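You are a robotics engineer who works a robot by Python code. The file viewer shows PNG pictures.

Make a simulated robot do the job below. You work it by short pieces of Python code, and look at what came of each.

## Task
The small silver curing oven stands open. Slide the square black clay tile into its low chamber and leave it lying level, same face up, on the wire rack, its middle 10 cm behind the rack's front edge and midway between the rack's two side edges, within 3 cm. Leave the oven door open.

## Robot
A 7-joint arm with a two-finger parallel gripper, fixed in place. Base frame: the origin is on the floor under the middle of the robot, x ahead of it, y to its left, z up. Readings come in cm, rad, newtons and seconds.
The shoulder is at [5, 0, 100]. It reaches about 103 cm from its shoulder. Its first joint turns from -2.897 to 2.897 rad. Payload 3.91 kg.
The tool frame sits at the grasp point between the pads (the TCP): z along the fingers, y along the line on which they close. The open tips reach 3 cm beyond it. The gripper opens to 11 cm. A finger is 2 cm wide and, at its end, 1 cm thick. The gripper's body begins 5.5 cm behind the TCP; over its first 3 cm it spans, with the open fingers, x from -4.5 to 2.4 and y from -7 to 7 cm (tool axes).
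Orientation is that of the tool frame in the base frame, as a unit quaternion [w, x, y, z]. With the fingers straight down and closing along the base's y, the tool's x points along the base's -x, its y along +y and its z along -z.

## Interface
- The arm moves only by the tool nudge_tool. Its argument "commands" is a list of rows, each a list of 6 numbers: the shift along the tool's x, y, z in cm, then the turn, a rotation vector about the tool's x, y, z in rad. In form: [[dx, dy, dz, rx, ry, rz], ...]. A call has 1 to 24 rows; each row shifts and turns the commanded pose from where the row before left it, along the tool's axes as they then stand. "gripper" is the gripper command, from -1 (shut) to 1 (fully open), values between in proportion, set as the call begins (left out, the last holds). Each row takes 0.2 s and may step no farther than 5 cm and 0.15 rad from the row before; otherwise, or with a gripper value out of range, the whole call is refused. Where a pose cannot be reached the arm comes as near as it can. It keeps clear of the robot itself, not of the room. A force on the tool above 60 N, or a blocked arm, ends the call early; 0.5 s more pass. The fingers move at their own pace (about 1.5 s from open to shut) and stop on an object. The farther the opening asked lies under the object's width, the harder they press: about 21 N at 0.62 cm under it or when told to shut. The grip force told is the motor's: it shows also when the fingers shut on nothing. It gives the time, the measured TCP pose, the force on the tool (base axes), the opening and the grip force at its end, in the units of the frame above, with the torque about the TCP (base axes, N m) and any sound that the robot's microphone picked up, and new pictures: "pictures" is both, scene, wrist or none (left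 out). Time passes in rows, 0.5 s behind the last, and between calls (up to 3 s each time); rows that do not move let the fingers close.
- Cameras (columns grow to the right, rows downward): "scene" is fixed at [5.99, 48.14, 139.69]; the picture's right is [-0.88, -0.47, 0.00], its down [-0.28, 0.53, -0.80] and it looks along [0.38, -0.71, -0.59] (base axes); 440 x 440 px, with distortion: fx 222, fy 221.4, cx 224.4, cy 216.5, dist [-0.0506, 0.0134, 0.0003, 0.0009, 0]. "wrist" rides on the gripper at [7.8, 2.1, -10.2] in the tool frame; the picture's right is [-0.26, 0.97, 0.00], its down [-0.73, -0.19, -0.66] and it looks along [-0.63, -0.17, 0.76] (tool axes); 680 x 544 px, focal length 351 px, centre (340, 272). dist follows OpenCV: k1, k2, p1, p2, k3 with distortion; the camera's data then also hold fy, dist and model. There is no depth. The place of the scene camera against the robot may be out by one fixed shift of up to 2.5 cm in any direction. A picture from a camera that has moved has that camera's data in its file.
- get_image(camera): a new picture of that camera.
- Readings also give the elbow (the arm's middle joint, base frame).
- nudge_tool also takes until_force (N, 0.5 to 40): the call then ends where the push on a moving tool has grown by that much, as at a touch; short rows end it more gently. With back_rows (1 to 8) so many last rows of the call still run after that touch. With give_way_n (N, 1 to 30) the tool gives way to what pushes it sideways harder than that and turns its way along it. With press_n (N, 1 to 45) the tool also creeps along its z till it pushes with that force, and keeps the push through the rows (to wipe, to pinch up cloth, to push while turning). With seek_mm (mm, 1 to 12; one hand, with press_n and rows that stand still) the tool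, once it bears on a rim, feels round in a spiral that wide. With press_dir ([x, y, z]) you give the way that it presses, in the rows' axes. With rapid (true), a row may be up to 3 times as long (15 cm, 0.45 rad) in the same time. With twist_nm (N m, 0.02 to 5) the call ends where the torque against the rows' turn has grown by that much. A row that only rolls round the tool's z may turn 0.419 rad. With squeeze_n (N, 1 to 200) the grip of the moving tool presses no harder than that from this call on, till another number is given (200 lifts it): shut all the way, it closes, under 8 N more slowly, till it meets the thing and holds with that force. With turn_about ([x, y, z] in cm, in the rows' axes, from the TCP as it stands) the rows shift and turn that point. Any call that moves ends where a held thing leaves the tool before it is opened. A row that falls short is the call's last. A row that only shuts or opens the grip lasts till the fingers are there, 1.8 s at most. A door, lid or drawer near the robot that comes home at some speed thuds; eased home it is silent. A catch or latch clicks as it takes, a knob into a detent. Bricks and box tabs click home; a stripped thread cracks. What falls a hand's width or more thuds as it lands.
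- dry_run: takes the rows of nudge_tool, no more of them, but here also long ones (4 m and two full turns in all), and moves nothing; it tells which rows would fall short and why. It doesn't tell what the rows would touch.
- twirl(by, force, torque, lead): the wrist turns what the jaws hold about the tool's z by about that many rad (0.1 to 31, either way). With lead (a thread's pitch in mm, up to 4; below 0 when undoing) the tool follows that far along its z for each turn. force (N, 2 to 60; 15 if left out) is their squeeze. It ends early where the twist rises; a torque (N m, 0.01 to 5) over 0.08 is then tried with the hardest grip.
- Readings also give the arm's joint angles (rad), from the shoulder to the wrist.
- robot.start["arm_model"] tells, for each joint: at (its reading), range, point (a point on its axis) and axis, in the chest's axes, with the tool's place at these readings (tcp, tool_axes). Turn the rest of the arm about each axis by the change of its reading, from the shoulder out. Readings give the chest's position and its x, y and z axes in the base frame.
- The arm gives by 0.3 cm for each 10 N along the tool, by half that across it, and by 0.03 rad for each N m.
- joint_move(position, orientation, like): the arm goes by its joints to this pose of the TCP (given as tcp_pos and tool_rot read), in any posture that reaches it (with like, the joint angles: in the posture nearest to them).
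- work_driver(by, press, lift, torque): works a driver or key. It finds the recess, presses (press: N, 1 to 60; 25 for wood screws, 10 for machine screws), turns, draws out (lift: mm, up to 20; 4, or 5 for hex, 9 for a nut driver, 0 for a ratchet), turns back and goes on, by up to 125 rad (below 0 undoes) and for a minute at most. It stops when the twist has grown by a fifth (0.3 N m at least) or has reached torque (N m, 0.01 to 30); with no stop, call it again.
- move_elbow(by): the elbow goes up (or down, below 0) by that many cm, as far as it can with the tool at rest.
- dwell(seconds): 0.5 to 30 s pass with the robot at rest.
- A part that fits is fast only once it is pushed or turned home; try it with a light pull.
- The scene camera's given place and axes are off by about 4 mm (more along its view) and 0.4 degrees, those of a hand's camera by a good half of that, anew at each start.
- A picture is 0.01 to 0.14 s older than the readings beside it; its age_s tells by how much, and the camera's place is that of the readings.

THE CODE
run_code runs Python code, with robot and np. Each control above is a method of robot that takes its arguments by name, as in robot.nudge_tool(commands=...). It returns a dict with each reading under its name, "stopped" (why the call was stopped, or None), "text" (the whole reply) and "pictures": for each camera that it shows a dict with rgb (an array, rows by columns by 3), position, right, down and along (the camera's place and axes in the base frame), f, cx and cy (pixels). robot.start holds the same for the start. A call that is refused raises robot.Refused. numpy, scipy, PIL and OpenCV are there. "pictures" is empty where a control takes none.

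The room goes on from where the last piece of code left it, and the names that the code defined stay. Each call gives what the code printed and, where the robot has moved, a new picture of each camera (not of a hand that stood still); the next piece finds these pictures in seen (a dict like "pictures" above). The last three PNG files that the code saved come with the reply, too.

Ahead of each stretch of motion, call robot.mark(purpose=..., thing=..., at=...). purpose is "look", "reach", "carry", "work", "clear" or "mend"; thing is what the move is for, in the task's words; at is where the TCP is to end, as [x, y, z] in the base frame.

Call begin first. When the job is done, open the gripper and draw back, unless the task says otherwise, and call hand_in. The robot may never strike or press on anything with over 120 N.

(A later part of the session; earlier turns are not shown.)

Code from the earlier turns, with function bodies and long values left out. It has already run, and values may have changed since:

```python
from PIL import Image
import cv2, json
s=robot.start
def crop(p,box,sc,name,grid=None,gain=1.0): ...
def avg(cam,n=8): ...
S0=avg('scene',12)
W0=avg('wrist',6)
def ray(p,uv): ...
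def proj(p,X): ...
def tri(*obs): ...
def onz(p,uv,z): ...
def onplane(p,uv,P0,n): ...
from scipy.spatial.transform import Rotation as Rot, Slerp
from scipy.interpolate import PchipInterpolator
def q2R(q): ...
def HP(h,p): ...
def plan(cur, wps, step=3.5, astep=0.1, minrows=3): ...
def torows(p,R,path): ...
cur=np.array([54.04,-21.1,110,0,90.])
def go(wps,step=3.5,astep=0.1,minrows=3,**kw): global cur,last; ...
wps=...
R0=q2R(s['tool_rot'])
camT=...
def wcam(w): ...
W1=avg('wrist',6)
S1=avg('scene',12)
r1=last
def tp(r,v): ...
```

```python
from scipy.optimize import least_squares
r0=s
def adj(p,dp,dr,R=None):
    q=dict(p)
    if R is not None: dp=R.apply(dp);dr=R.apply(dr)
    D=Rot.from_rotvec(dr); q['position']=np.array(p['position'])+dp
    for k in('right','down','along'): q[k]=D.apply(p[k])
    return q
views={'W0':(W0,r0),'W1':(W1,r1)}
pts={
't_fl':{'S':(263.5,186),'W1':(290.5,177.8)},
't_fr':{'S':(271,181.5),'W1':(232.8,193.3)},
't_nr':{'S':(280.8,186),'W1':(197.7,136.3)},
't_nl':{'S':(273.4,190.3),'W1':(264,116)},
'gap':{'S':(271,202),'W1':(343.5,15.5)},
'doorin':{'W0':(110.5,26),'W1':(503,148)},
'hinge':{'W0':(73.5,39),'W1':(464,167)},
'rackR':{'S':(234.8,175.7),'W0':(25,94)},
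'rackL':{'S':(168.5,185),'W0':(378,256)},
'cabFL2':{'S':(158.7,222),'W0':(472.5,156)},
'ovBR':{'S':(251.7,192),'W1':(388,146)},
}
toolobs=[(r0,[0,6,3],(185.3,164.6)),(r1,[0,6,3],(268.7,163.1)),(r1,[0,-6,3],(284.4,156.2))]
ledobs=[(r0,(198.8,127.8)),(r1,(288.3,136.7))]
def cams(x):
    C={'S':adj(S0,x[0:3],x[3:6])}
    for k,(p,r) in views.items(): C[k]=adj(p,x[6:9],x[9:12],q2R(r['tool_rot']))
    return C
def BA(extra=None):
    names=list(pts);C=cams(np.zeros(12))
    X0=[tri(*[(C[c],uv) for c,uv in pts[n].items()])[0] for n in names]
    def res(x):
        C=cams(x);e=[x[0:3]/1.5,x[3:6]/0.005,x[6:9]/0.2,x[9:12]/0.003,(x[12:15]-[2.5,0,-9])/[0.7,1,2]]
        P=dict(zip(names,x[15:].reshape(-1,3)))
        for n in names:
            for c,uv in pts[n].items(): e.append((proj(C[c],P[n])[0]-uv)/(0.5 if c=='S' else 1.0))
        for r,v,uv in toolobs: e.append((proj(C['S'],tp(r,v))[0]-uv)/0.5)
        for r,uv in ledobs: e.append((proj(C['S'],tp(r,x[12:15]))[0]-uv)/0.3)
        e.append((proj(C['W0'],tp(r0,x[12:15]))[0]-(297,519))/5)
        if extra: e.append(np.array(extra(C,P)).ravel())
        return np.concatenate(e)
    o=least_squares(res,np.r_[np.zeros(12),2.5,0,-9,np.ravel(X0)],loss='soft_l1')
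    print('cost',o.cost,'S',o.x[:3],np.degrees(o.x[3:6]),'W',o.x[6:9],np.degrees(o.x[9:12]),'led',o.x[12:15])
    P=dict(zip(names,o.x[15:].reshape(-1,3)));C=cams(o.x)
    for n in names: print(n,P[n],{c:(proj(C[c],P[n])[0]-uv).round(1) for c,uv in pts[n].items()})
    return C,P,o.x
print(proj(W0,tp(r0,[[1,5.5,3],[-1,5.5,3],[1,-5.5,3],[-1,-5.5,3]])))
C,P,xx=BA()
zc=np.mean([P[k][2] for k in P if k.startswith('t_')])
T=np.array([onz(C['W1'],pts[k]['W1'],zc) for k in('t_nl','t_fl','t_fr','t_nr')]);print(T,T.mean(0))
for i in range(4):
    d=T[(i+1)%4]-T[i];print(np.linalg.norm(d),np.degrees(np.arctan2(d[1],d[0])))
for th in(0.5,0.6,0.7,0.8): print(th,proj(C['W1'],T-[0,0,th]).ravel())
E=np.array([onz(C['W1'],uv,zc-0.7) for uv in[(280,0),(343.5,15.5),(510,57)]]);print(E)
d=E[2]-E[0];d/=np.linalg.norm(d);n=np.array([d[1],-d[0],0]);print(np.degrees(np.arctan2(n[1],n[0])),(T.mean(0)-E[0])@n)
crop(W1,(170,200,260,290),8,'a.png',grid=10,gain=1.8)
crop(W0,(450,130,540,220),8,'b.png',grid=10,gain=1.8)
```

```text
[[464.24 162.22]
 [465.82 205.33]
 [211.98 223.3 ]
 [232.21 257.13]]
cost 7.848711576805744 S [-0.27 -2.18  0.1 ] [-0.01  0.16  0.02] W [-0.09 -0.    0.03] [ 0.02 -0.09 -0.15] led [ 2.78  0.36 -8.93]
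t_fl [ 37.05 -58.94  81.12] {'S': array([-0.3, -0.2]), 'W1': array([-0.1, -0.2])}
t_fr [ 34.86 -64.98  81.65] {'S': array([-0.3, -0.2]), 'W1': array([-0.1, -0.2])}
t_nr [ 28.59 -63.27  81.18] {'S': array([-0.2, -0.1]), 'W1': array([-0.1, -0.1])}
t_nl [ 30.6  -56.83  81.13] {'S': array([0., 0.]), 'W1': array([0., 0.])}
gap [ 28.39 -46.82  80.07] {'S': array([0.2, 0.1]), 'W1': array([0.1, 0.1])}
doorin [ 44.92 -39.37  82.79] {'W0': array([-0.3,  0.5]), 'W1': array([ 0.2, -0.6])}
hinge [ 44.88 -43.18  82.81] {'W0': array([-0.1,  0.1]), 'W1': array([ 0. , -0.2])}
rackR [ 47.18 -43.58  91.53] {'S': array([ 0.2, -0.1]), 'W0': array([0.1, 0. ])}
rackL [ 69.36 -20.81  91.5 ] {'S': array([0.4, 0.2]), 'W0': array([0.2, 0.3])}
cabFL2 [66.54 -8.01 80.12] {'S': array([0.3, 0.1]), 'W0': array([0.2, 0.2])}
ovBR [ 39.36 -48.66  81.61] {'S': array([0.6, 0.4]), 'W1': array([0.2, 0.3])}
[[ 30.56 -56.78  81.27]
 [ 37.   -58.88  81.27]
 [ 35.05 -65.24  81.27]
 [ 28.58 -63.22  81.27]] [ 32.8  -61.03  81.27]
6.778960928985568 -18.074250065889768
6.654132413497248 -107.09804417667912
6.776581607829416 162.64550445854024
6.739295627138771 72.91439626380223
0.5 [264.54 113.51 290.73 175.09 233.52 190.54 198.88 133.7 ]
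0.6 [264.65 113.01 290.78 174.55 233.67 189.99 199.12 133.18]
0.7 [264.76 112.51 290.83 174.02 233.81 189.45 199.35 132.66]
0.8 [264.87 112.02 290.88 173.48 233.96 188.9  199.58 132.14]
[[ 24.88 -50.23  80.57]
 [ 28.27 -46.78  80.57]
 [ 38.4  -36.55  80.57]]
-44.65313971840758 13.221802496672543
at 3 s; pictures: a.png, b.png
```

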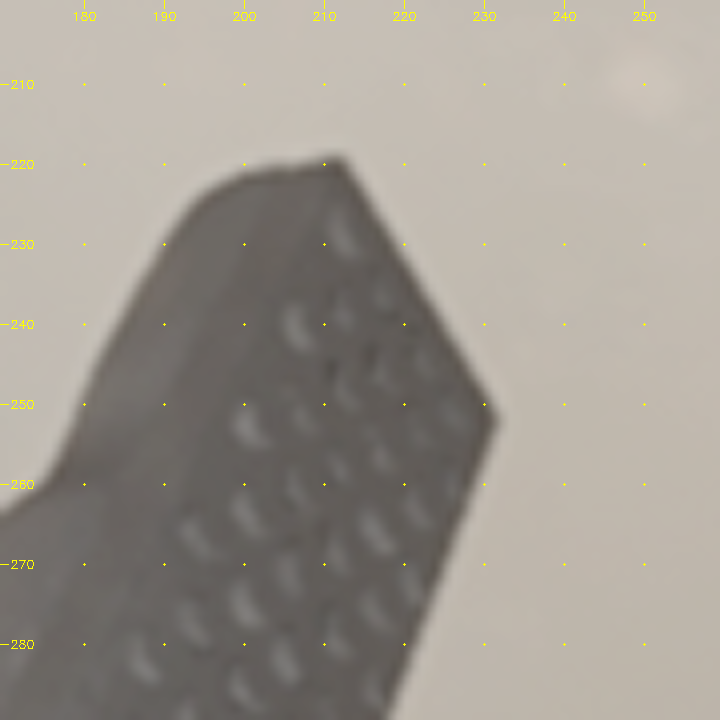

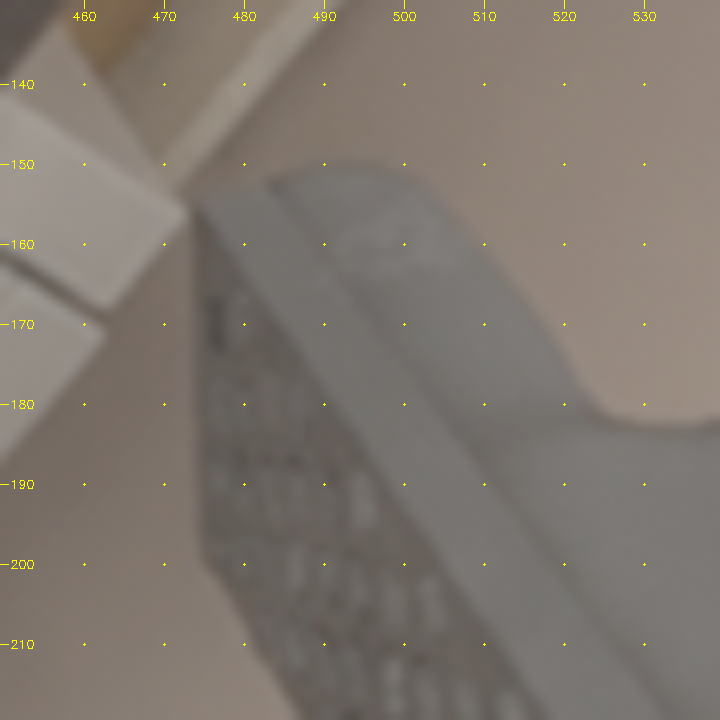

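```python
tipT=np.array([[1,5.5,3],[-1,5.5,3],[1,-5.5,3],[-1,-5.5,3.]]);tipuv=np.array([(473.3,154.5),(475,199),(212.3,218.5),(232.2,252)])
def ex(C,P):
    e=list((proj(C['W0'],tp(r0,tipT))-tipuv).ravel()/1.5)
    zs=np.array([P[k][2] for k in P if k.startswith('t_')]);e+=list((zs-zs.mean())/0.05)
    e+=[(P['gap'][2]-P['cabFL2'][2])/0.1,(P['rackL'][2]-P['rackR'][2])/0.1]
    return e
C,P,xx=BA(ex)
print(proj(C['W0'],tp(r0,tipT))-tipuv)
n=np.array([np.cos(np.radians(-44.5)),np.sin(np.radians(-44.5)),0]);t=np.array([-n[1],n[0],0])
O=(P['rackL']+P['rackR'])/2
def ov(X): X=np.array(X);return np.array([(X-O)@n,(X-O)@t,X[...,2]]).T
for k in P: print(k,ov(P[k]))
for uv in [(164,158.7),(237.5,151.5),(159,155),(240,147),(256.5,145.7)]:
    print(uv,ov(onplane(C['S'],uv,P['ovBR'],n)))
for uv in [(0,210),(150,266),(0,237),(145,286),(300,322)]:
    print(uv,ov(onplane(C['W0'],uv,P['ovBR'],n)))
def overlay(p,cam,box,sc,segs,name,gain=1.6):
    crop(p,box,sc,name,grid=10 if sc>5 else 50,gain=gain);im=np.array(Image.open(name))
    for S_,col in segs:
        uv=(proj(cam,S_)-box[:2]+0.5)*sc
        if len(uv)==1: cv2.circle(im,tuple(int(v) for v in uv[0]),3,col,-1)
        else: cv2.polylines(im,[uv.round().astype(np.int32)],False,col,1)
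    Image.fromarray(im).save(name)
def rect(x0,x1,y0,y1,z): return np.array([[x0,y0,z],[x1,y0,z],[x1,y1,z],[x0,y1,z],[x0,y0,z]])
for r_,p_,box,nm in[(r0,S0,(165,85,235,175),'a.png'),(r1,S1,(250,95,320,175),'b.png')]:
    overlay(p_,C['S'],box,12,[(tp(r_,rect(-4.5,2.4,-7,7,-5.5)),(255,0,0)),(tp(r_,rect(-4.5,2.4,-7,7,-8.5)),(0,255,0)),(tp(r_,rect(-4.5,2.4,-7,7,-11.5)),(0,150,255)),(tp(r_,[[7.8,2.1,-10.2]]),(255,0,255)),(tp(r_,[[0,0,-13.5]]),(255,0,255)),(tp(r_,[[0,0,-20.5]]),(255,0,255))],nm)
```

```text
cost 10.601210641098099 S [-0.21 -2.32 -0.02] [-0.02  0.17  0.04] W [-0.34 -0.28  0.23] [ 0.07 -0.07 -0.13] led [ 2.62  0.11 -8.77]
t_fl [ 37.2  -59.32  80.97] {'S': array([-0.2, -0.3]), 'W1': array([-0.1, -0.2])}
t_fr [ 35.23 -65.73  80.98] {'S': array([-0.5,  0.2]), 'W1': array([-0.3, -0.1])}
t_nr [ 28.75 -63.68  80.98] {'S': array([-0.2, -0.1]), 'W1': array([-0.1, -0.1])}
t_nl [ 30.75 -57.21  80.97] {'S': array([ 0. , -0.1]), 'W1': array([ 0., -0.])}
gap [ 28.56 -47.2   79.81] {'S': array([0.2, 0.1]), 'W1': array([0.1, 0.1])}
doorin [ 45.15 -39.74  82.52] {'W0': array([-0.3,  0.6]), 'W1': array([ 0.2, -0.7])}
hinge [ 45.11 -43.55  82.54] {'W0': array([-0.1,  0.2]), 'W1': array([ 0.1, -0.2])}
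rackR [ 47.42 -43.98  91.26] {'S': array([ 0.1, -0.1]), 'W0': array([0.1, 0. ])}
rackL [ 69.64 -21.13  91.26] {'S': array([0.4, 0.2]), 'W0': array([0.2, 0.3])}
cabFL2 [66.83 -8.31 79.81] {'S': array([0.2, 0.1]), 'W0': array([0.1, 0.2])}
ovBR [ 39.57 -49.05  81.35] {'S': array([0.6, 0.4]), 'W1': array([0.2, 0.3])}
[[-0.12 -0.15]
 [-1.08  0.43]
 [ 0.09 -1.  ]
 [ 0.87  0.68]]
t_fl [  3.55 -34.04  80.97]
t_fr [  6.64 -39.99  80.98]
t_nr [  0.58 -43.08  80.98]
t_nl [ -2.53 -37.05  80.97]
gap [-11.1  -31.45  79.81]
doorin [ -4.5  -14.5   82.52]
hinge [ -1.86 -17.26  82.54]
rackR [  0.08 -15.94  91.26]
rackL [-0.08 15.94 91.26]
cabFL2 [-11.07  23.11  79.81]
ovBR [ -1.96 -25.06  81.35]
(164, 158.7) [ -1.96  16.27 104.68]
(237.5, 151.5) [ -1.96 -16.01 104.14]
(159, 155) [ -1.96  18.   106.48]
(240, 147) [ -1.96 -17.12 106.09]
(256.5, 145.7) [ -1.96 -25.14 105.9 ]
(0, 210) [ -1.96  -8.86 105.14]
(150, 266) [ -1.96  -1.8  105.23]
(0, 237) [ -1.96  -7.88 106.72]
(145, 286) [ -1.96  -1.49 106.67]
(300, 322) [ -1.96   7.35 105.36]
at 3 s; pictures: a.png, b.png
```

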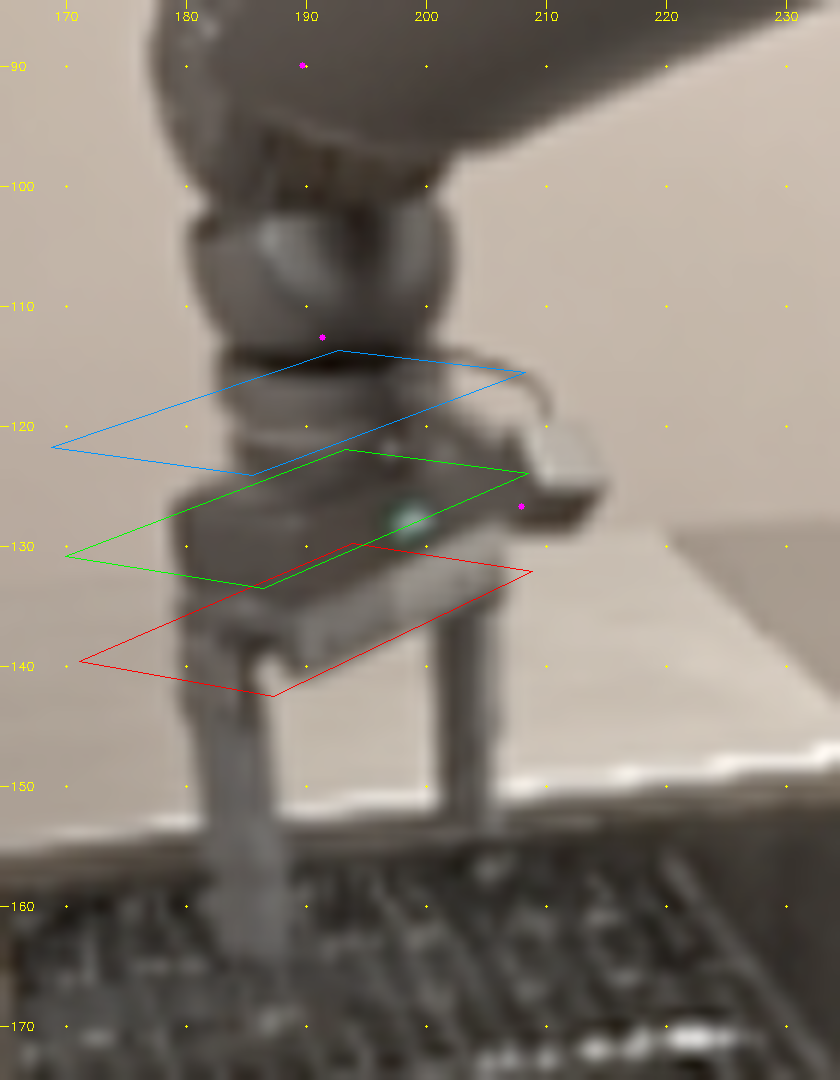

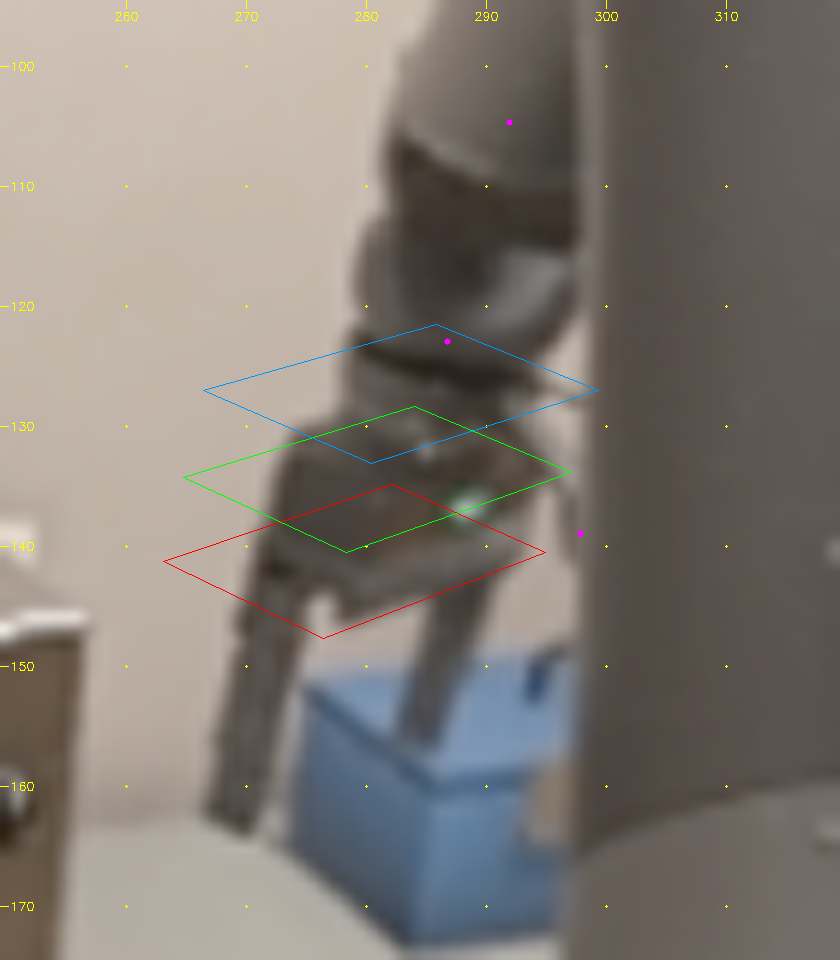

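```python
robot.mark(purpose="reach",thing="square black clay tile",at=[29.2,-60.3,82.4])
r2=go([[27.8,-59.8,88.5,-17.4,43]])
W2=avg('wrist',6);S2=avg('scene',12)
print(proj(adj(W2,xx[6:9],xx[9:12],q2R(r2['tool_rot'])),[P[k] for k in('t_nl','t_fl','t_fr','t_nr')]))
crop(W2,(220,70,420,200),6,'a.png',grid=10,gain=1.6)
```

```text
t: 5.3
tcp_pos: [27.73, -59.76, 88.39]
tool_rot: [0.395, 0.141, 0.906, -0.059]
contact_force: [0.0, -1.3, -0.1]
ft_torque: [0.0, -0.01, -0.01]
width: 11.0
grasp_force: 0.0
joint angles: [1.497, 0.637, 0.101, 1.841, 1.271, 0.698, -2.161]
elbow: [7.45, -28.09, 131.5]
joints allow a turn about the tool's z of: [5.236, -0.873]
chest position: [-0.02, -0.01, 99.93]
chest axes: [[1.0, 0.0, 0.0], [0.0, 1.0, 0.0001], [0.0, -0.0001, 1.0]]
err [-0.07  0.04 -0.11] [ 0.22 -0.15 -0.18]
[[394.81  60.43]
 [396.19 129.63]
 [291.39 157.99]
 [243.54 106.44]]
at 5 s; pictures: scene, wrist, a.png
```

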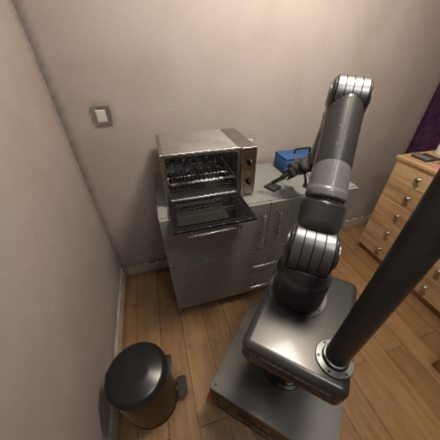

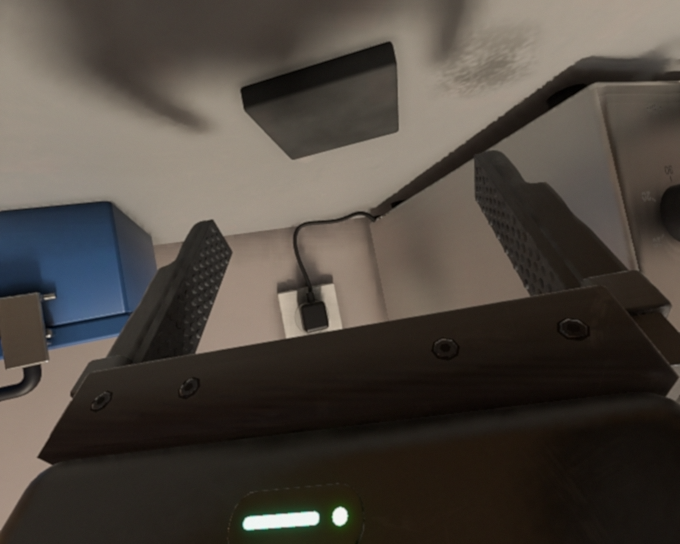

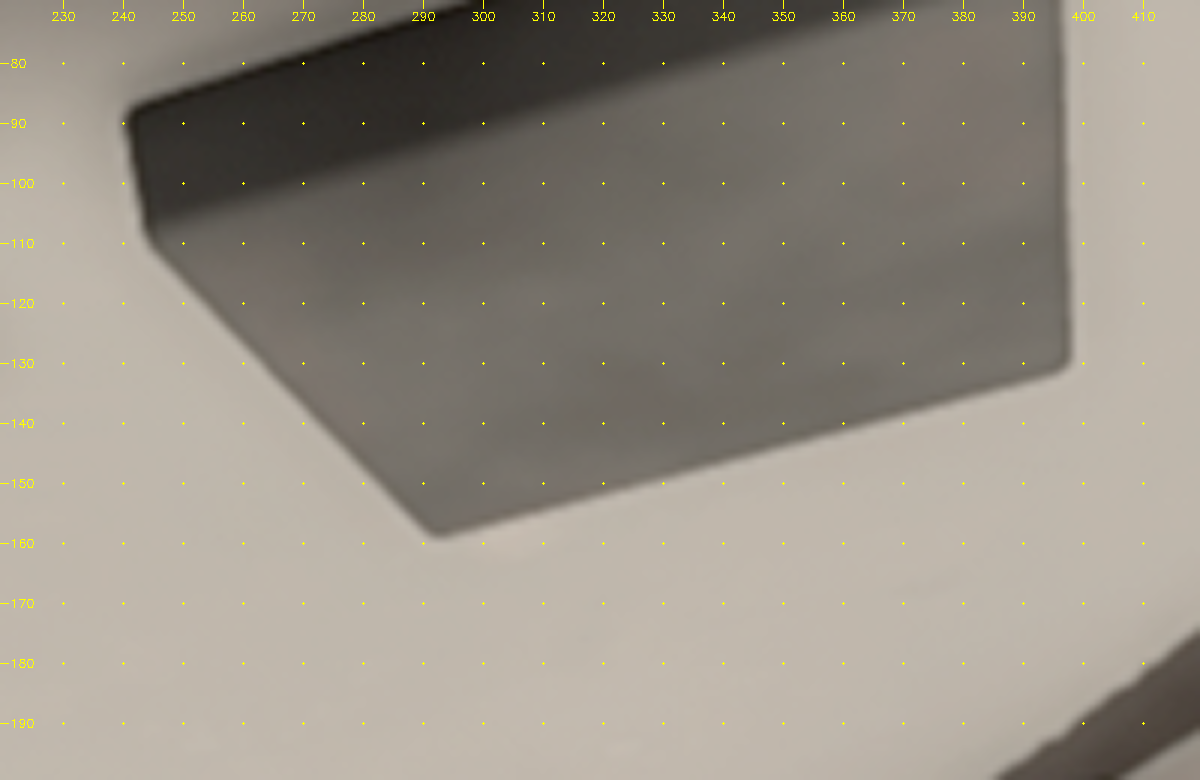

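```python
crop(W2,(340,25,420,95),10,'a.png',grid=10,gain=1.8)
crop(S2,(250,140,330,215),12,'b.png',grid=10,gain=1.6)
views['W2']=(W2,r2)
pts['t_fl']['W2']=(398.2,131);pts['t_fr']['W2']=(291.8,159.7);pts['t_nr']['W2']=(243,108.3);pts['t_nl']['W2']=(396.2,61.5)
pts['b_nr']={'W1':(200,131.3),'W2':(240,87)}
pts['b_nl']={'W1':(265.3,111.3),'W2':(392.5,40.5)}
C,P,xx=BA(ex)
T=np.array([P[k] for k in('t_nl','t_fl','t_fr','t_nr')]);print(T.mean(0))
for i in range(4):
    d=T[(i+1)%4]-T[i];print(np.linalg.norm(d),np.degrees(np.arctan2(d[1],d[0])))
E=np.array([onz(C['W1'],uv,79.9) for uv in[(280,0),(343.5,15.5),(510,57)]]);print(E)
d=E[2]-E[0];d/=np.linalg.norm(d);ne=np.array([d[1],-d[0],0]);print(np.degrees(np.arctan2(ne[1],ne[0])),(T.mean(0)-E[0])@ne)
f=np.array([np.cos(np.radians(-17.4)),np.sin(np.radians(-17.4)),0])
G=T.mean(0)-3.9*f;G[2]=82.35
print('lens',(G+HP(-17.4,25).apply([7.5,1.85,-10])-E[0])@ne,G+HP(-17.4,25).apply([7.5,1.85,-10]))
print(robot.dry_run(commands=torows(cur[:3],HP(*cur[3:]),plan(cur,[[*G,-17.4,25]])))['text'])
```

```text
cost 11.186842623194067 S [-0.16 -2.31 -0.07] [-0.06  0.17  0.01] W [-0.35 -0.27  0.23] [ 0.1  -0.03 -0.1 ] led [ 2.63  0.12 -8.77]
t_fl [ 37.13 -59.21  81.11] {'S': array([-0.2, -0.4]), 'W1': array([ 0.4, -0.2]), 'W2': array([-0.3, -0.2])}
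t_fr [ 35.16 -65.67  81.11] {'S': array([-0.5,  0.1]), 'W1': array([-0.4,  0.1]), 'W2': array([ 0. , -0.2])}
t_nr [ 28.68 -63.66  81.09] {'S': array([-0.1, -0.2]), 'W1': array([-0.6, -0. ]), 'W2': array([ 0.2, -0. ])}
t_nl [ 30.68 -57.14  81.09] {'S': array([ 0.1, -0.2]), 'W1': array([ 0.1, -0.3]), 'W2': array([0. , 0.2])}
gap [ 28.54 -47.2   79.84] {'S': array([0.2, 0.1]), 'W1': array([0.1, 0.1])}
doorin [ 45.12 -39.75  82.53] {'W0': array([-0.3,  0.6]), 'W1': array([ 0.2, -0.7])}
hinge [ 45.08 -43.57  82.55] {'W0': array([-0.1,  0.2]), 'W1': array([ 0.1, -0.2])}
rackR [ 47.4  -43.97  91.28] {'S': array([ 0.1, -0. ]), 'W0': array([0., 0.])}
rackL [ 69.6  -21.14  91.28] {'S': array([0.4, 0.2]), 'W0': array([0.2, 0.3])}
cabFL2 [66.79 -8.34 79.84] {'S': array([0.2, 0.1]), 'W0': array([0.2, 0.2])}
ovBR [ 39.52 -49.05  81.38] {'S': array([0.6, 0.4]), 'W1': array([0.2, 0.3])}
b_nr [ 28.72 -63.65  80.09] {'W1': array([-0.1,  0.1]), 'W2': array([ 0., -0.])}
b_nl [ 30.7  -57.12  80.18] {'W1': array([ 0.1, -0.1]), 'W2': array([-0.,  0.])}
[ 32.91 -61.42  81.1 ]
6.771399019458279 -17.809013238130554
6.753152751511055 -106.9726073204461
6.78766566918588 162.7304518825119
6.816841930360535 72.88532668041753
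[[ 25.08 -50.7   79.9 ]
 [ 28.52 -47.2   79.9 ]
 [ 38.81 -36.82  79.9 ]]
-44.69320832493452 13.110628223335777
lens -2.0743639752317296 [ 18.07 -54.83  79.78]
every row is in reach
at 5 s; pictures: scene, wrist, a.png, b.png
```

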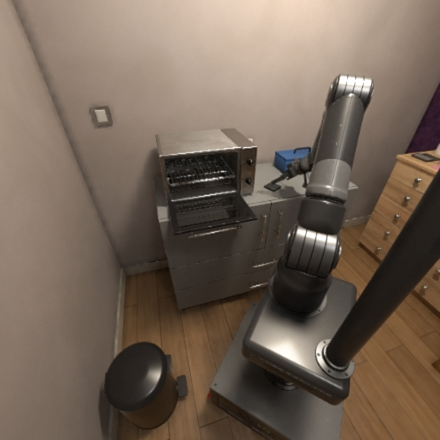

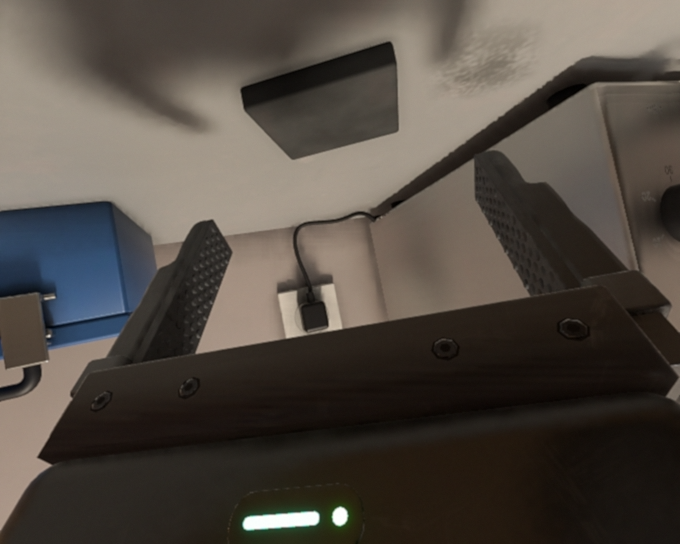

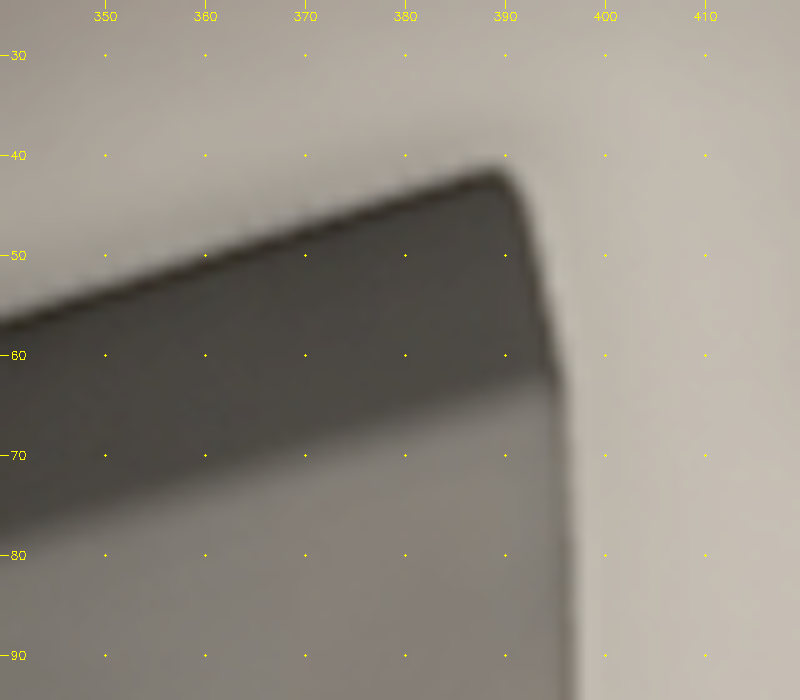

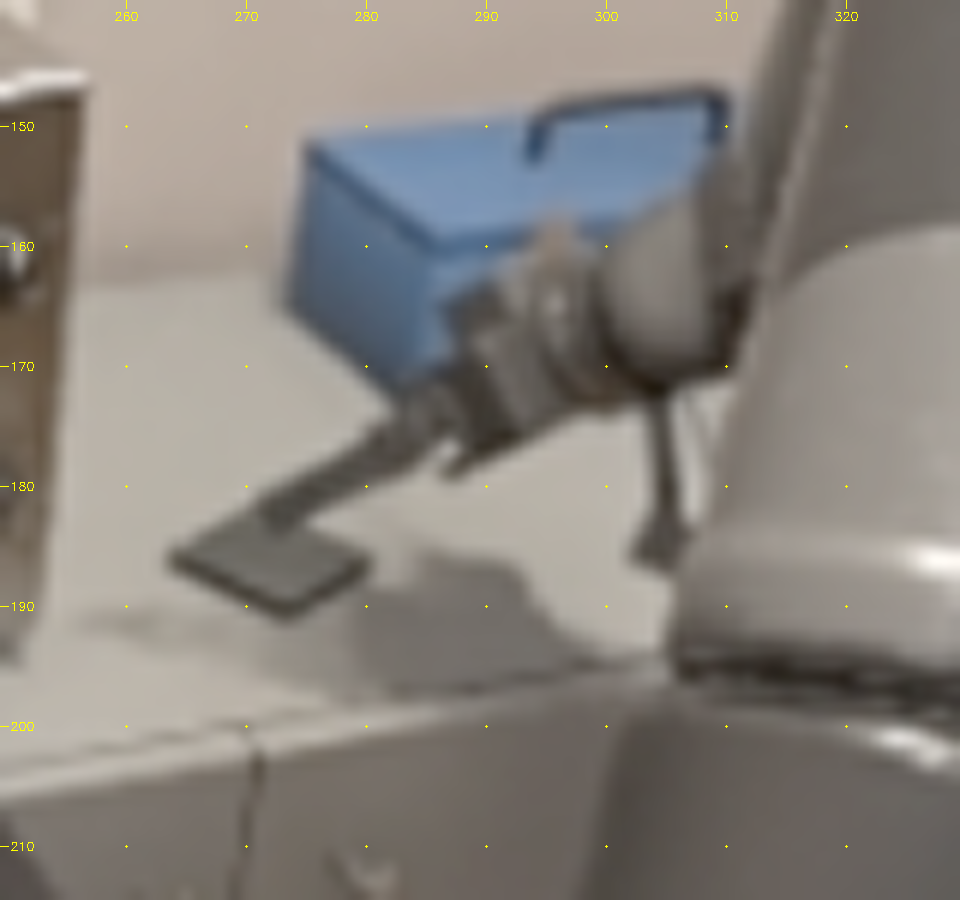

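```python
G[2]=82.5
robot.mark(purpose="reach",thing="square black clay tile",at=[float(v) for v in G])
r3=go([[*G,-17.3,25]],step=0.6,astep=0.05,gripper=0.7,until_force=6)
W3=avg('wrist',6);S3=avg('scene',12)
print(tp(r3,tipT))
crop(W3,(180,120,520,320),3,'a.png',grid=20,gain=1.8)
crop(S3,(250,150,330,225),12,'b.png',grid=10,gain=1.6)
```

```text
t: 8.5
tcp_pos: [29.24, -60.23, 82.5]
tool_rot: [0.532, 0.128, 0.833, -0.083]
contact_force: [0.3, -1.0, -0.3]
ft_torque: [-0.01, 0.04, 0.01]
width: 9.38
grasp_force: 0.0
joint angles: [1.651, 0.853, 0.251, 1.848, 1.655, 0.845, -2.669]
elbow: [2.98, -34.11, 124.55]
joints allow a turn about the tool's z of: [5.585, -0.349]
chest position: [-0.02, -0.01, 99.93]
chest axes: [[1.0, 0.0, 0.0], [0.0, 1.0, 0.0001], [0.0, -0.0001, 1.0]]
err [0.05 0.03 0.  ] [-0.16 -0.11 -0.25]
[[ 33.09 -55.68  80.32]
 [ 33.89 -55.93  82.14]
 [ 29.78 -66.17  80.34]
 [ 30.58 -66.42  82.16]]
at 9 s; pictures: scene, wrist, a.png, b.png
```

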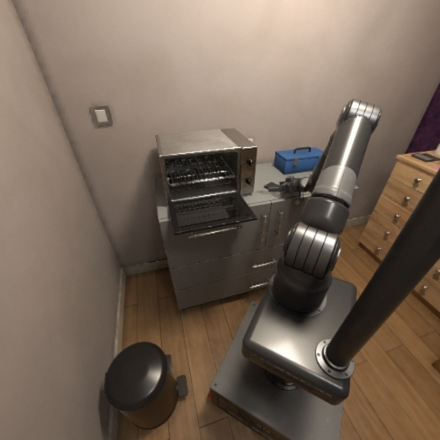

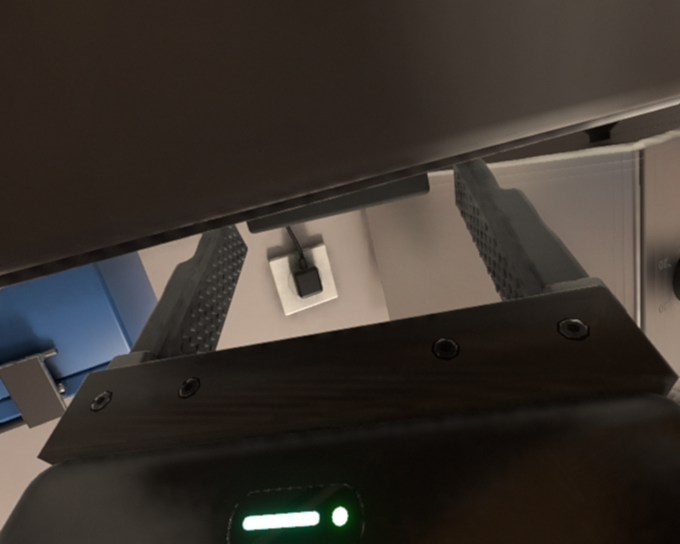

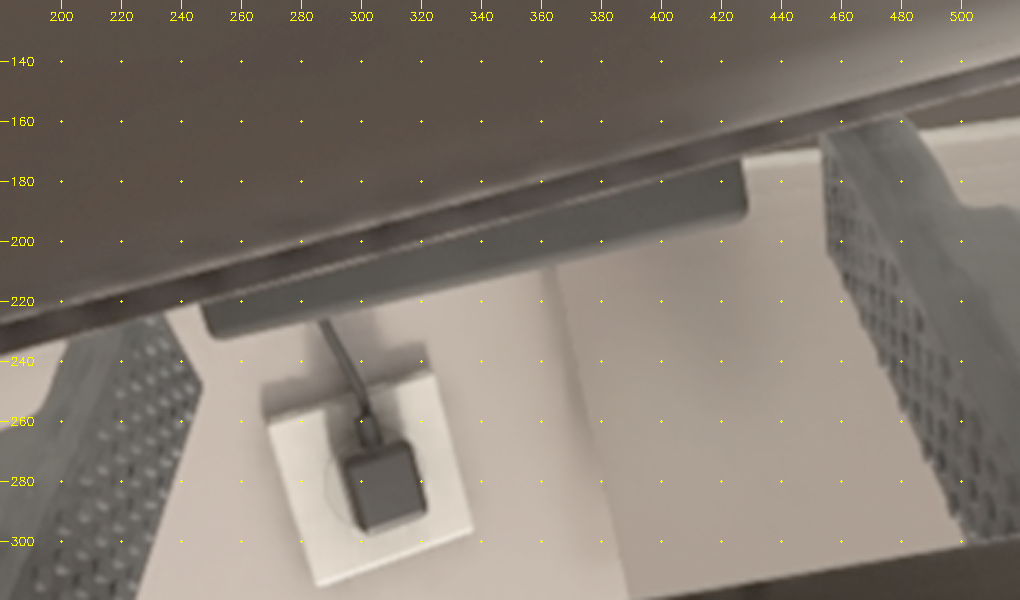

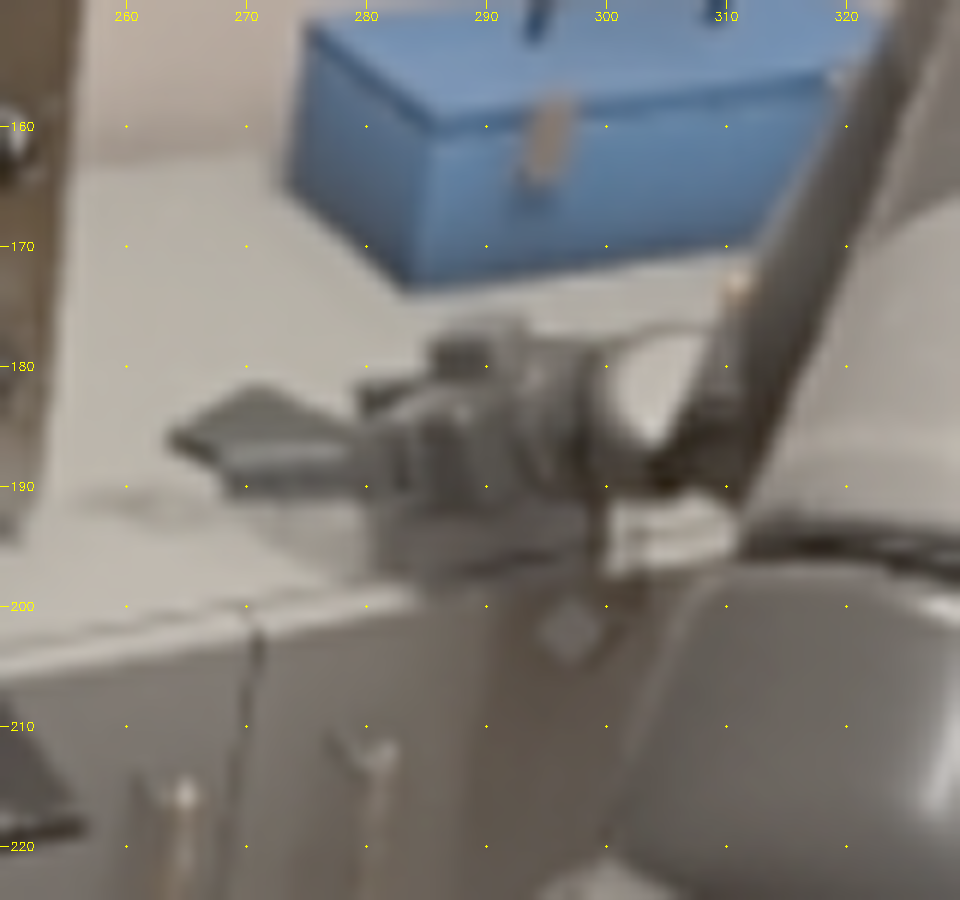

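```python
def wc(p,r): return adj(p,xx[6:9],xx[9:12],q2R(r['tool_rot']))
print(proj(wc(W3,r3),[P['t_nr'],P['t_nl']]))
r4=robot.nudge_tool(commands=[[0]*6],gripper=-1);print(r4['text'])
W4=avg('wrist',6)
O=(P['rackL']+P['rackR'])/2
def OV(a,b,z,h,p=25): 
    X=O+a*n+b*t;return [X[0],X[1],z,h,p]
print(ov(cur[:3]))
am=s['arm_model']
def fk(q):
    Rm=Rot.identity();tt=np.zeros(3);out=[]
    for i in range(7):
        p=Rm.apply(am['point'][i])+tt;a=Rm.apply(am['axis'][i]);out.append(p)
        D=Rot.from_rotvec(a*(q[i]-am['at'][i]));Rm=D*Rm;tt=D.apply(tt-p)+p
    out.append(Rm.apply(am['tcp'])+tt);return np.array(out)+[0,0,99.93],Rm*Rot.from_matrix(np.array(am['tool_axes']).T)
q=list(r4['joint angles']);print(fk(q)[0][-1]);q[3]=2.5656;F_=fk(q)[0];print('min dist',np.linalg.norm(F_[5]-F_[1]))
for uvS,uvW in[((249.8,161.5),(490,270)),((248,181),(450,177))]: print('knob',ov(tri((C['S'],uvS),(C['W1'],uvW))[0]))
carry=[OV(-3,-40.5,87,-17.3),OV(-14,-35,95,-15),OV(-16.3,-23,98,-13),OV(-13,-8,98,-18),OV(-11.5,0,96.5,-44.5)]
path=plan(cur,carry,3.0,0.09);print(len(path))
print([round(float(np.linalg.norm(w[:3]+HP(*w[3:]).apply([0,0,-20.5])-[5,0,100])),1) for w in path])
print(robot.dry_run(commands=torows(cur[:3],HP(*cur[3:]),path[:24]))['text'])
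```

```text
[[247.29 229.91]
 [429.37 188.26]]
t: 10.1
tcp_pos: [29.12, -60.3, 82.47]
tool_rot: [0.532, 0.129, 0.833, -0.082]
contact_force: [0.1, -0.2, 2.0]
mean force: [-0.13, 0.37, 0.19]
ft_torque: [-0.03, -0.03, 0.01]
width: 6.93
grasp_force: 21.2
joint angles: [1.651, 0.853, 0.251, 1.848, 1.653, 0.845, -2.665]
elbow: [3.32, -34.04, 124.8]
joints allow a turn about the tool's z of: [5.585, -0.349]
chest position: [-0.02, -0.0, 99.93]
chest axes: [[1.0, 0.0, 0.0], [0.0, 1.0, 0.0], [0.0, 0.0, 1.0]]
[ -1.48 -40.3   82.5 ]
[ 29.2  -60.28  82.54]
min dist 30.949384049433863
knob [ -4.14 -21.56  99.29]
knob [ -4.08 -21.49  89.29]
23
[55.5, 54.9, 53.7, 51.8, 49.4, 46.8, 44.2, 42.0, 39.8, 37.7, 36.0, 34.4, 33.2, 32.5, 32.1, 32.1, 32.1, 32.1, 32.1, 32.5, 33.2, 34.0, 34.4]
every row is in reach
at 10 s; pictures: scene, wrist
```

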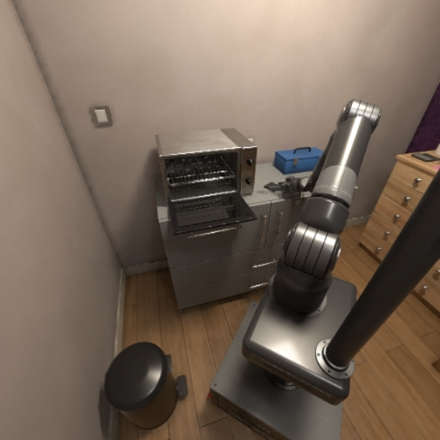

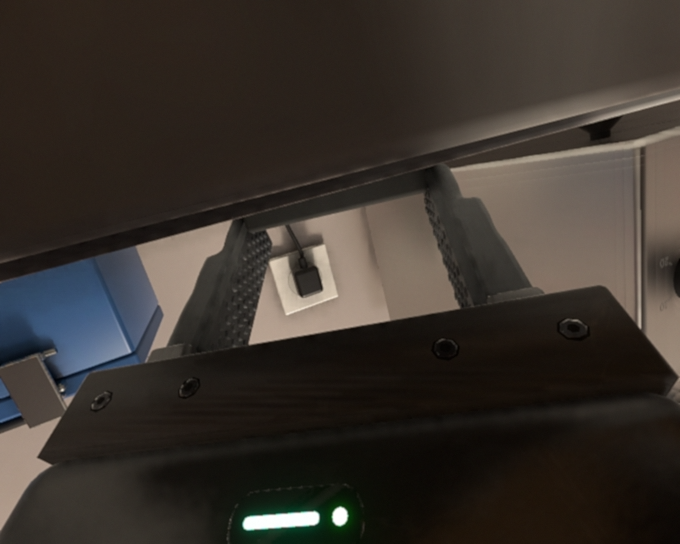

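```python
robot.mark(purpose="carry",thing="square black clay tile",at=[float(v) for v in OV(6.1,0,93.8,0)[:3]])
r5=go([OV(-3.5,-40.3,87.5,-17.3)],step=2)
W5=avg('wrist',6);S5=avg('scene',12)
crop(W5,(220,130,480,280),5,'a.png',grid=20,gain=2.0)
crop(W4,(220,130,480,280),5,'c.png',grid=20,gain=2.0)
crop(S5,(245,145,325,220),12,'b.png',grid=10,gain=1.6)
```

```text
t: 11.5
tcp_pos: [27.72, -58.67, 87.63]
tool_rot: [0.531, 0.126, 0.834, -0.081]
contact_force: [-0.5, 0.2, -0.8]
ft_torque: [-0.01, 0.06, -0.03]
width: 6.93
grasp_force: 21.0
joint angles: [1.684, 0.73, 0.258, 1.918, 1.597, 0.86, -2.588]
elbow: [2.73, -30.83, 128.64]
joints allow a turn about the tool's z of: [5.585, -0.349]
chest position: [-0.02, -0.01, 99.93]
chest axes: [[1.0, 0.0, 0.0], [0.0, 1.0, 0.0001], [0.0, -0.0001, 1.0]]
err [-0.03  0.17  0.13] [-0.07  0.04  0.07]
at 11 s; pictures: scene, wrist, a.png, c.png, b.png
```

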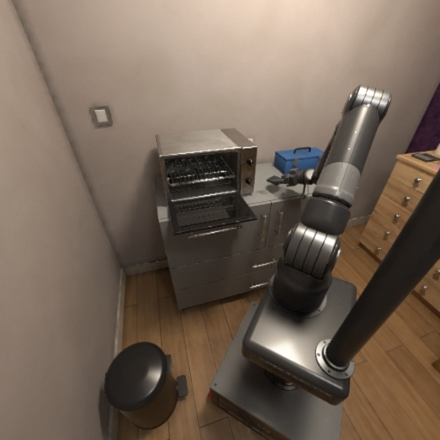

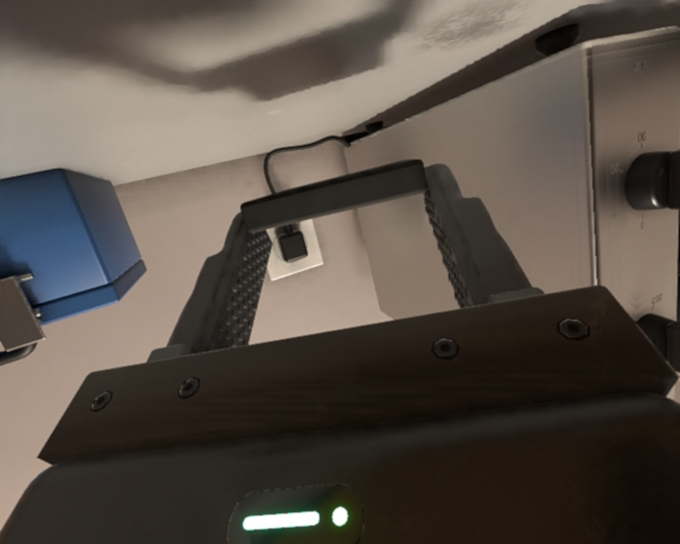

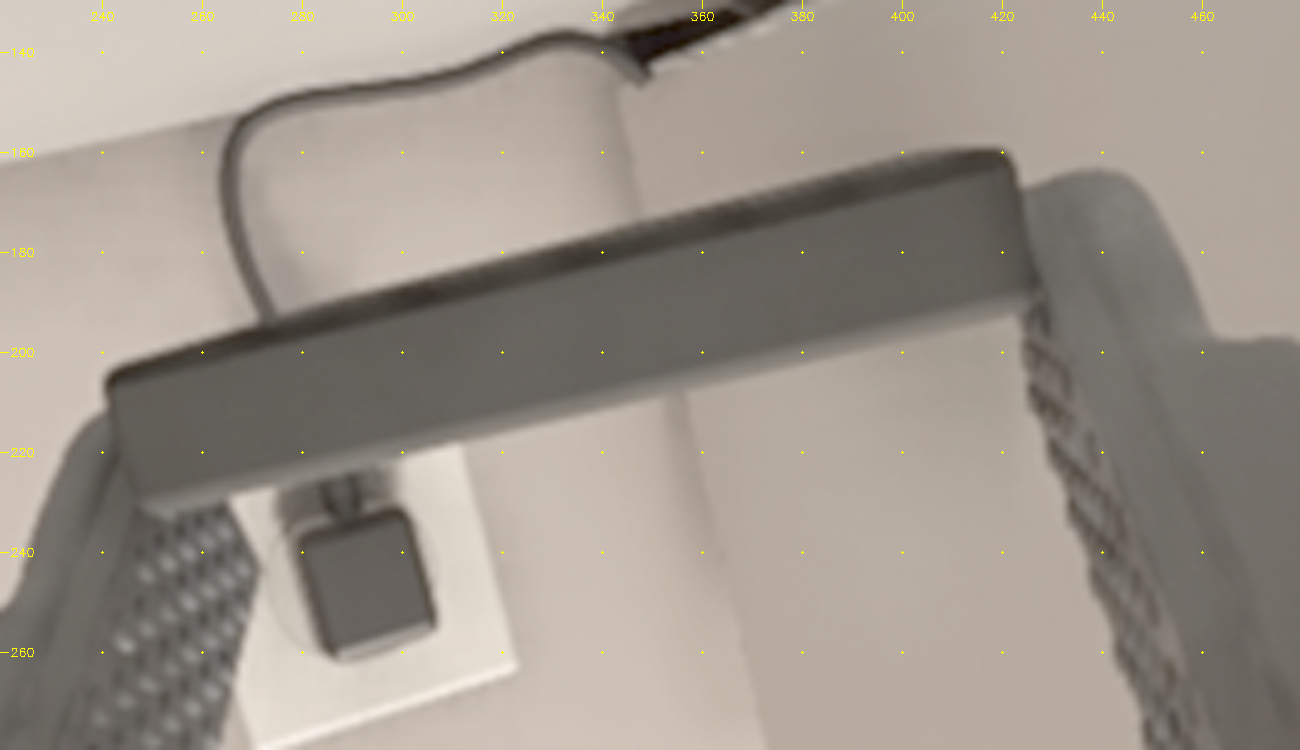

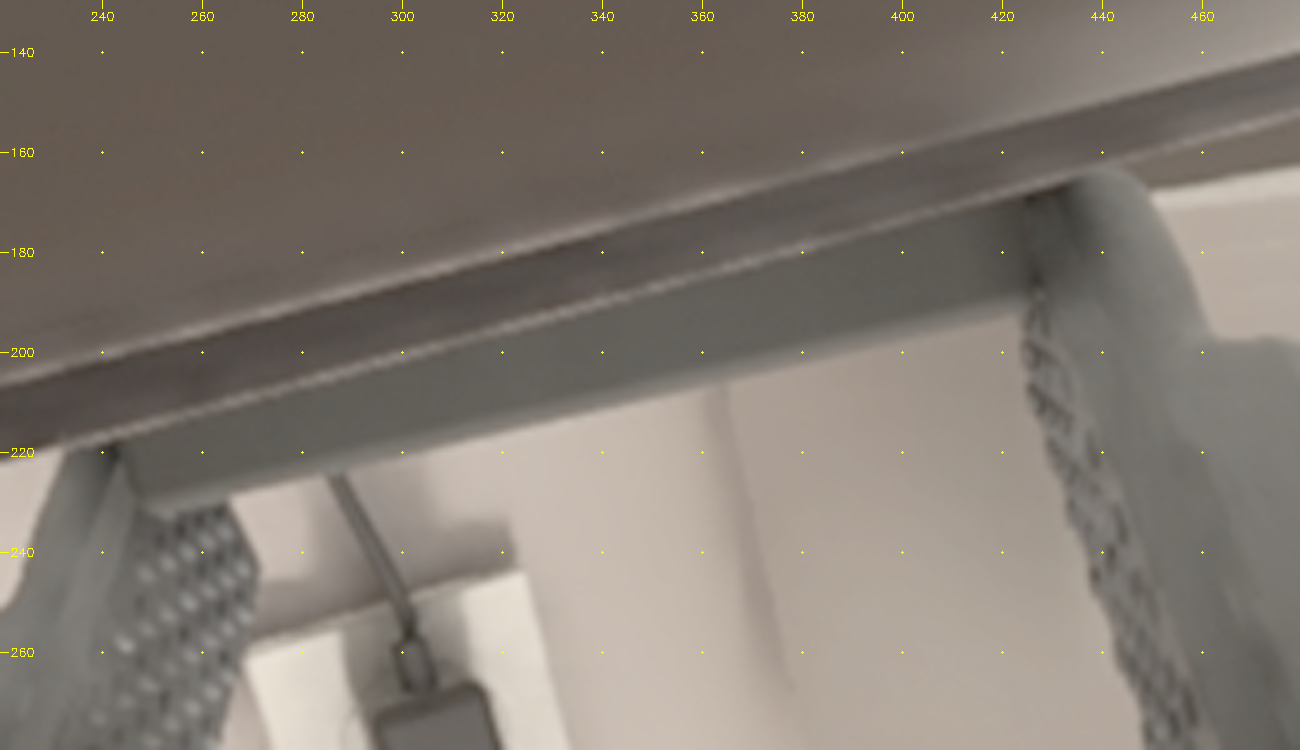

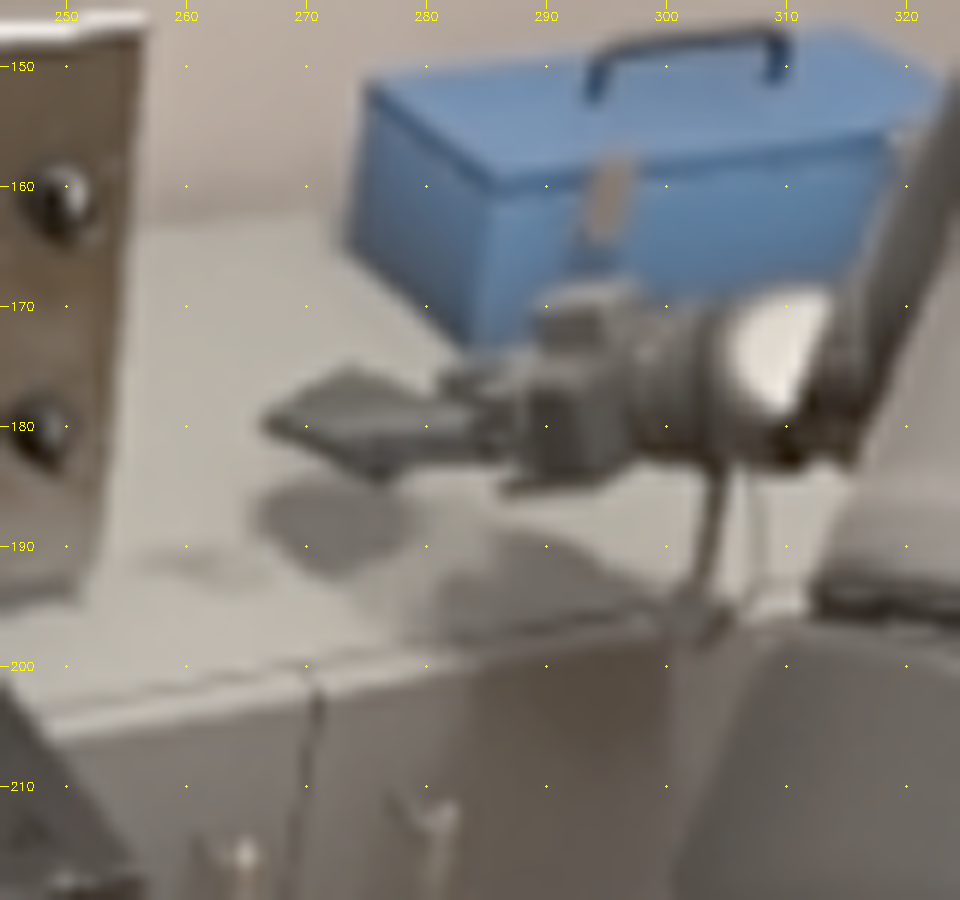

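```python
R4=q2R(r4['tool_rot']);tileT=R4.inv().apply(T-np.array(r4['tcp_pos']));tileT[:,1]-=tileT[:,1].mean()
hand=np.vstack([tileT,(tileT+np.roll(tileT,1,0))/2,[[0,4.6,3],[0,-4.6,3]],rect(-4.5,2.4,-7,7,-5.5)[:4],[[10,2,-10]]])
carry=[OV(-14,-35,94.5,-15),OV(-16.3,-23,98,-13),OV(-13,-8,98,-18),OV(-11.5,0,96.8,-44.5)]
dense=plan(cur,carry,0.5,0.02)
def dbox(p,lo,hi): return np.linalg.norm(np.maximum(np.maximum(np.array(lo)-p,p-np.array(hi)),0),axis=1).min()
H=np.vstack([ov(w[:3]+HP(*w[3:]).apply(hand)) for w in dense])
cl=[dbox(H,[-2,-25.3,80],[30,18.3,107]),dbox(H,[-4.8,-23.7,86],[0,-19.3,102]),dbox(H,[-28,-18,78],[0,18,84])]
path=plan(cur,carry,2.6,0.08);dr=robot.dry_run(commands=torows(cur[:3],HP(*cur[3:]),path[:24]))['text']
print(cl,len(path),dr)
if min(cl)>1.8 and len(path)<=24 and 'every row' in dr:
    r6=go(carry,2.6,0.08)
    W6=avg('wrist',6);S6=avg('scene',12)
    crop(W6,(0,0,680,400),2,'a.png',grid=50,gain=1.8)
    crop(S6,(150,120,290,240),8,'b.png',grid=10,gain=1.6)
```

```text
[np.float64(1.986494302770247), np.float64(3.162557930414595), np.float64(7.963104747040489)] 24 every row is in reach
t: 19.4
tcp_pos: [50.12, -24.44, 96.89]
tool_rot: [0.496, 0.318, 0.782, -0.203]
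contact_force: [0.3, 0.0, -1.1]
ft_torque: [0.03, -0.01, -0.02]
width: 6.93
grasp_force: 20.7
joint angles: [1.485, 0.649, 1.318, 2.475, 0.766, -1.141, -0.853]
elbow: [10.95, -25.9, 133.1]
joints allow a turn about the tool's z of: [5.061, -2.618]
chest position: [-0.01, -0.0, 99.93]
chest axes: [[1.0, 0.0, -0.0001], [0.0, 1.0, 0.0], [0.0001, 0.0, 1.0]]
err [-0.17  0.05  0.09] [0.04 0.21 0.17]
at 19 s; pictures: scene, wrist, a.png, b.png
```

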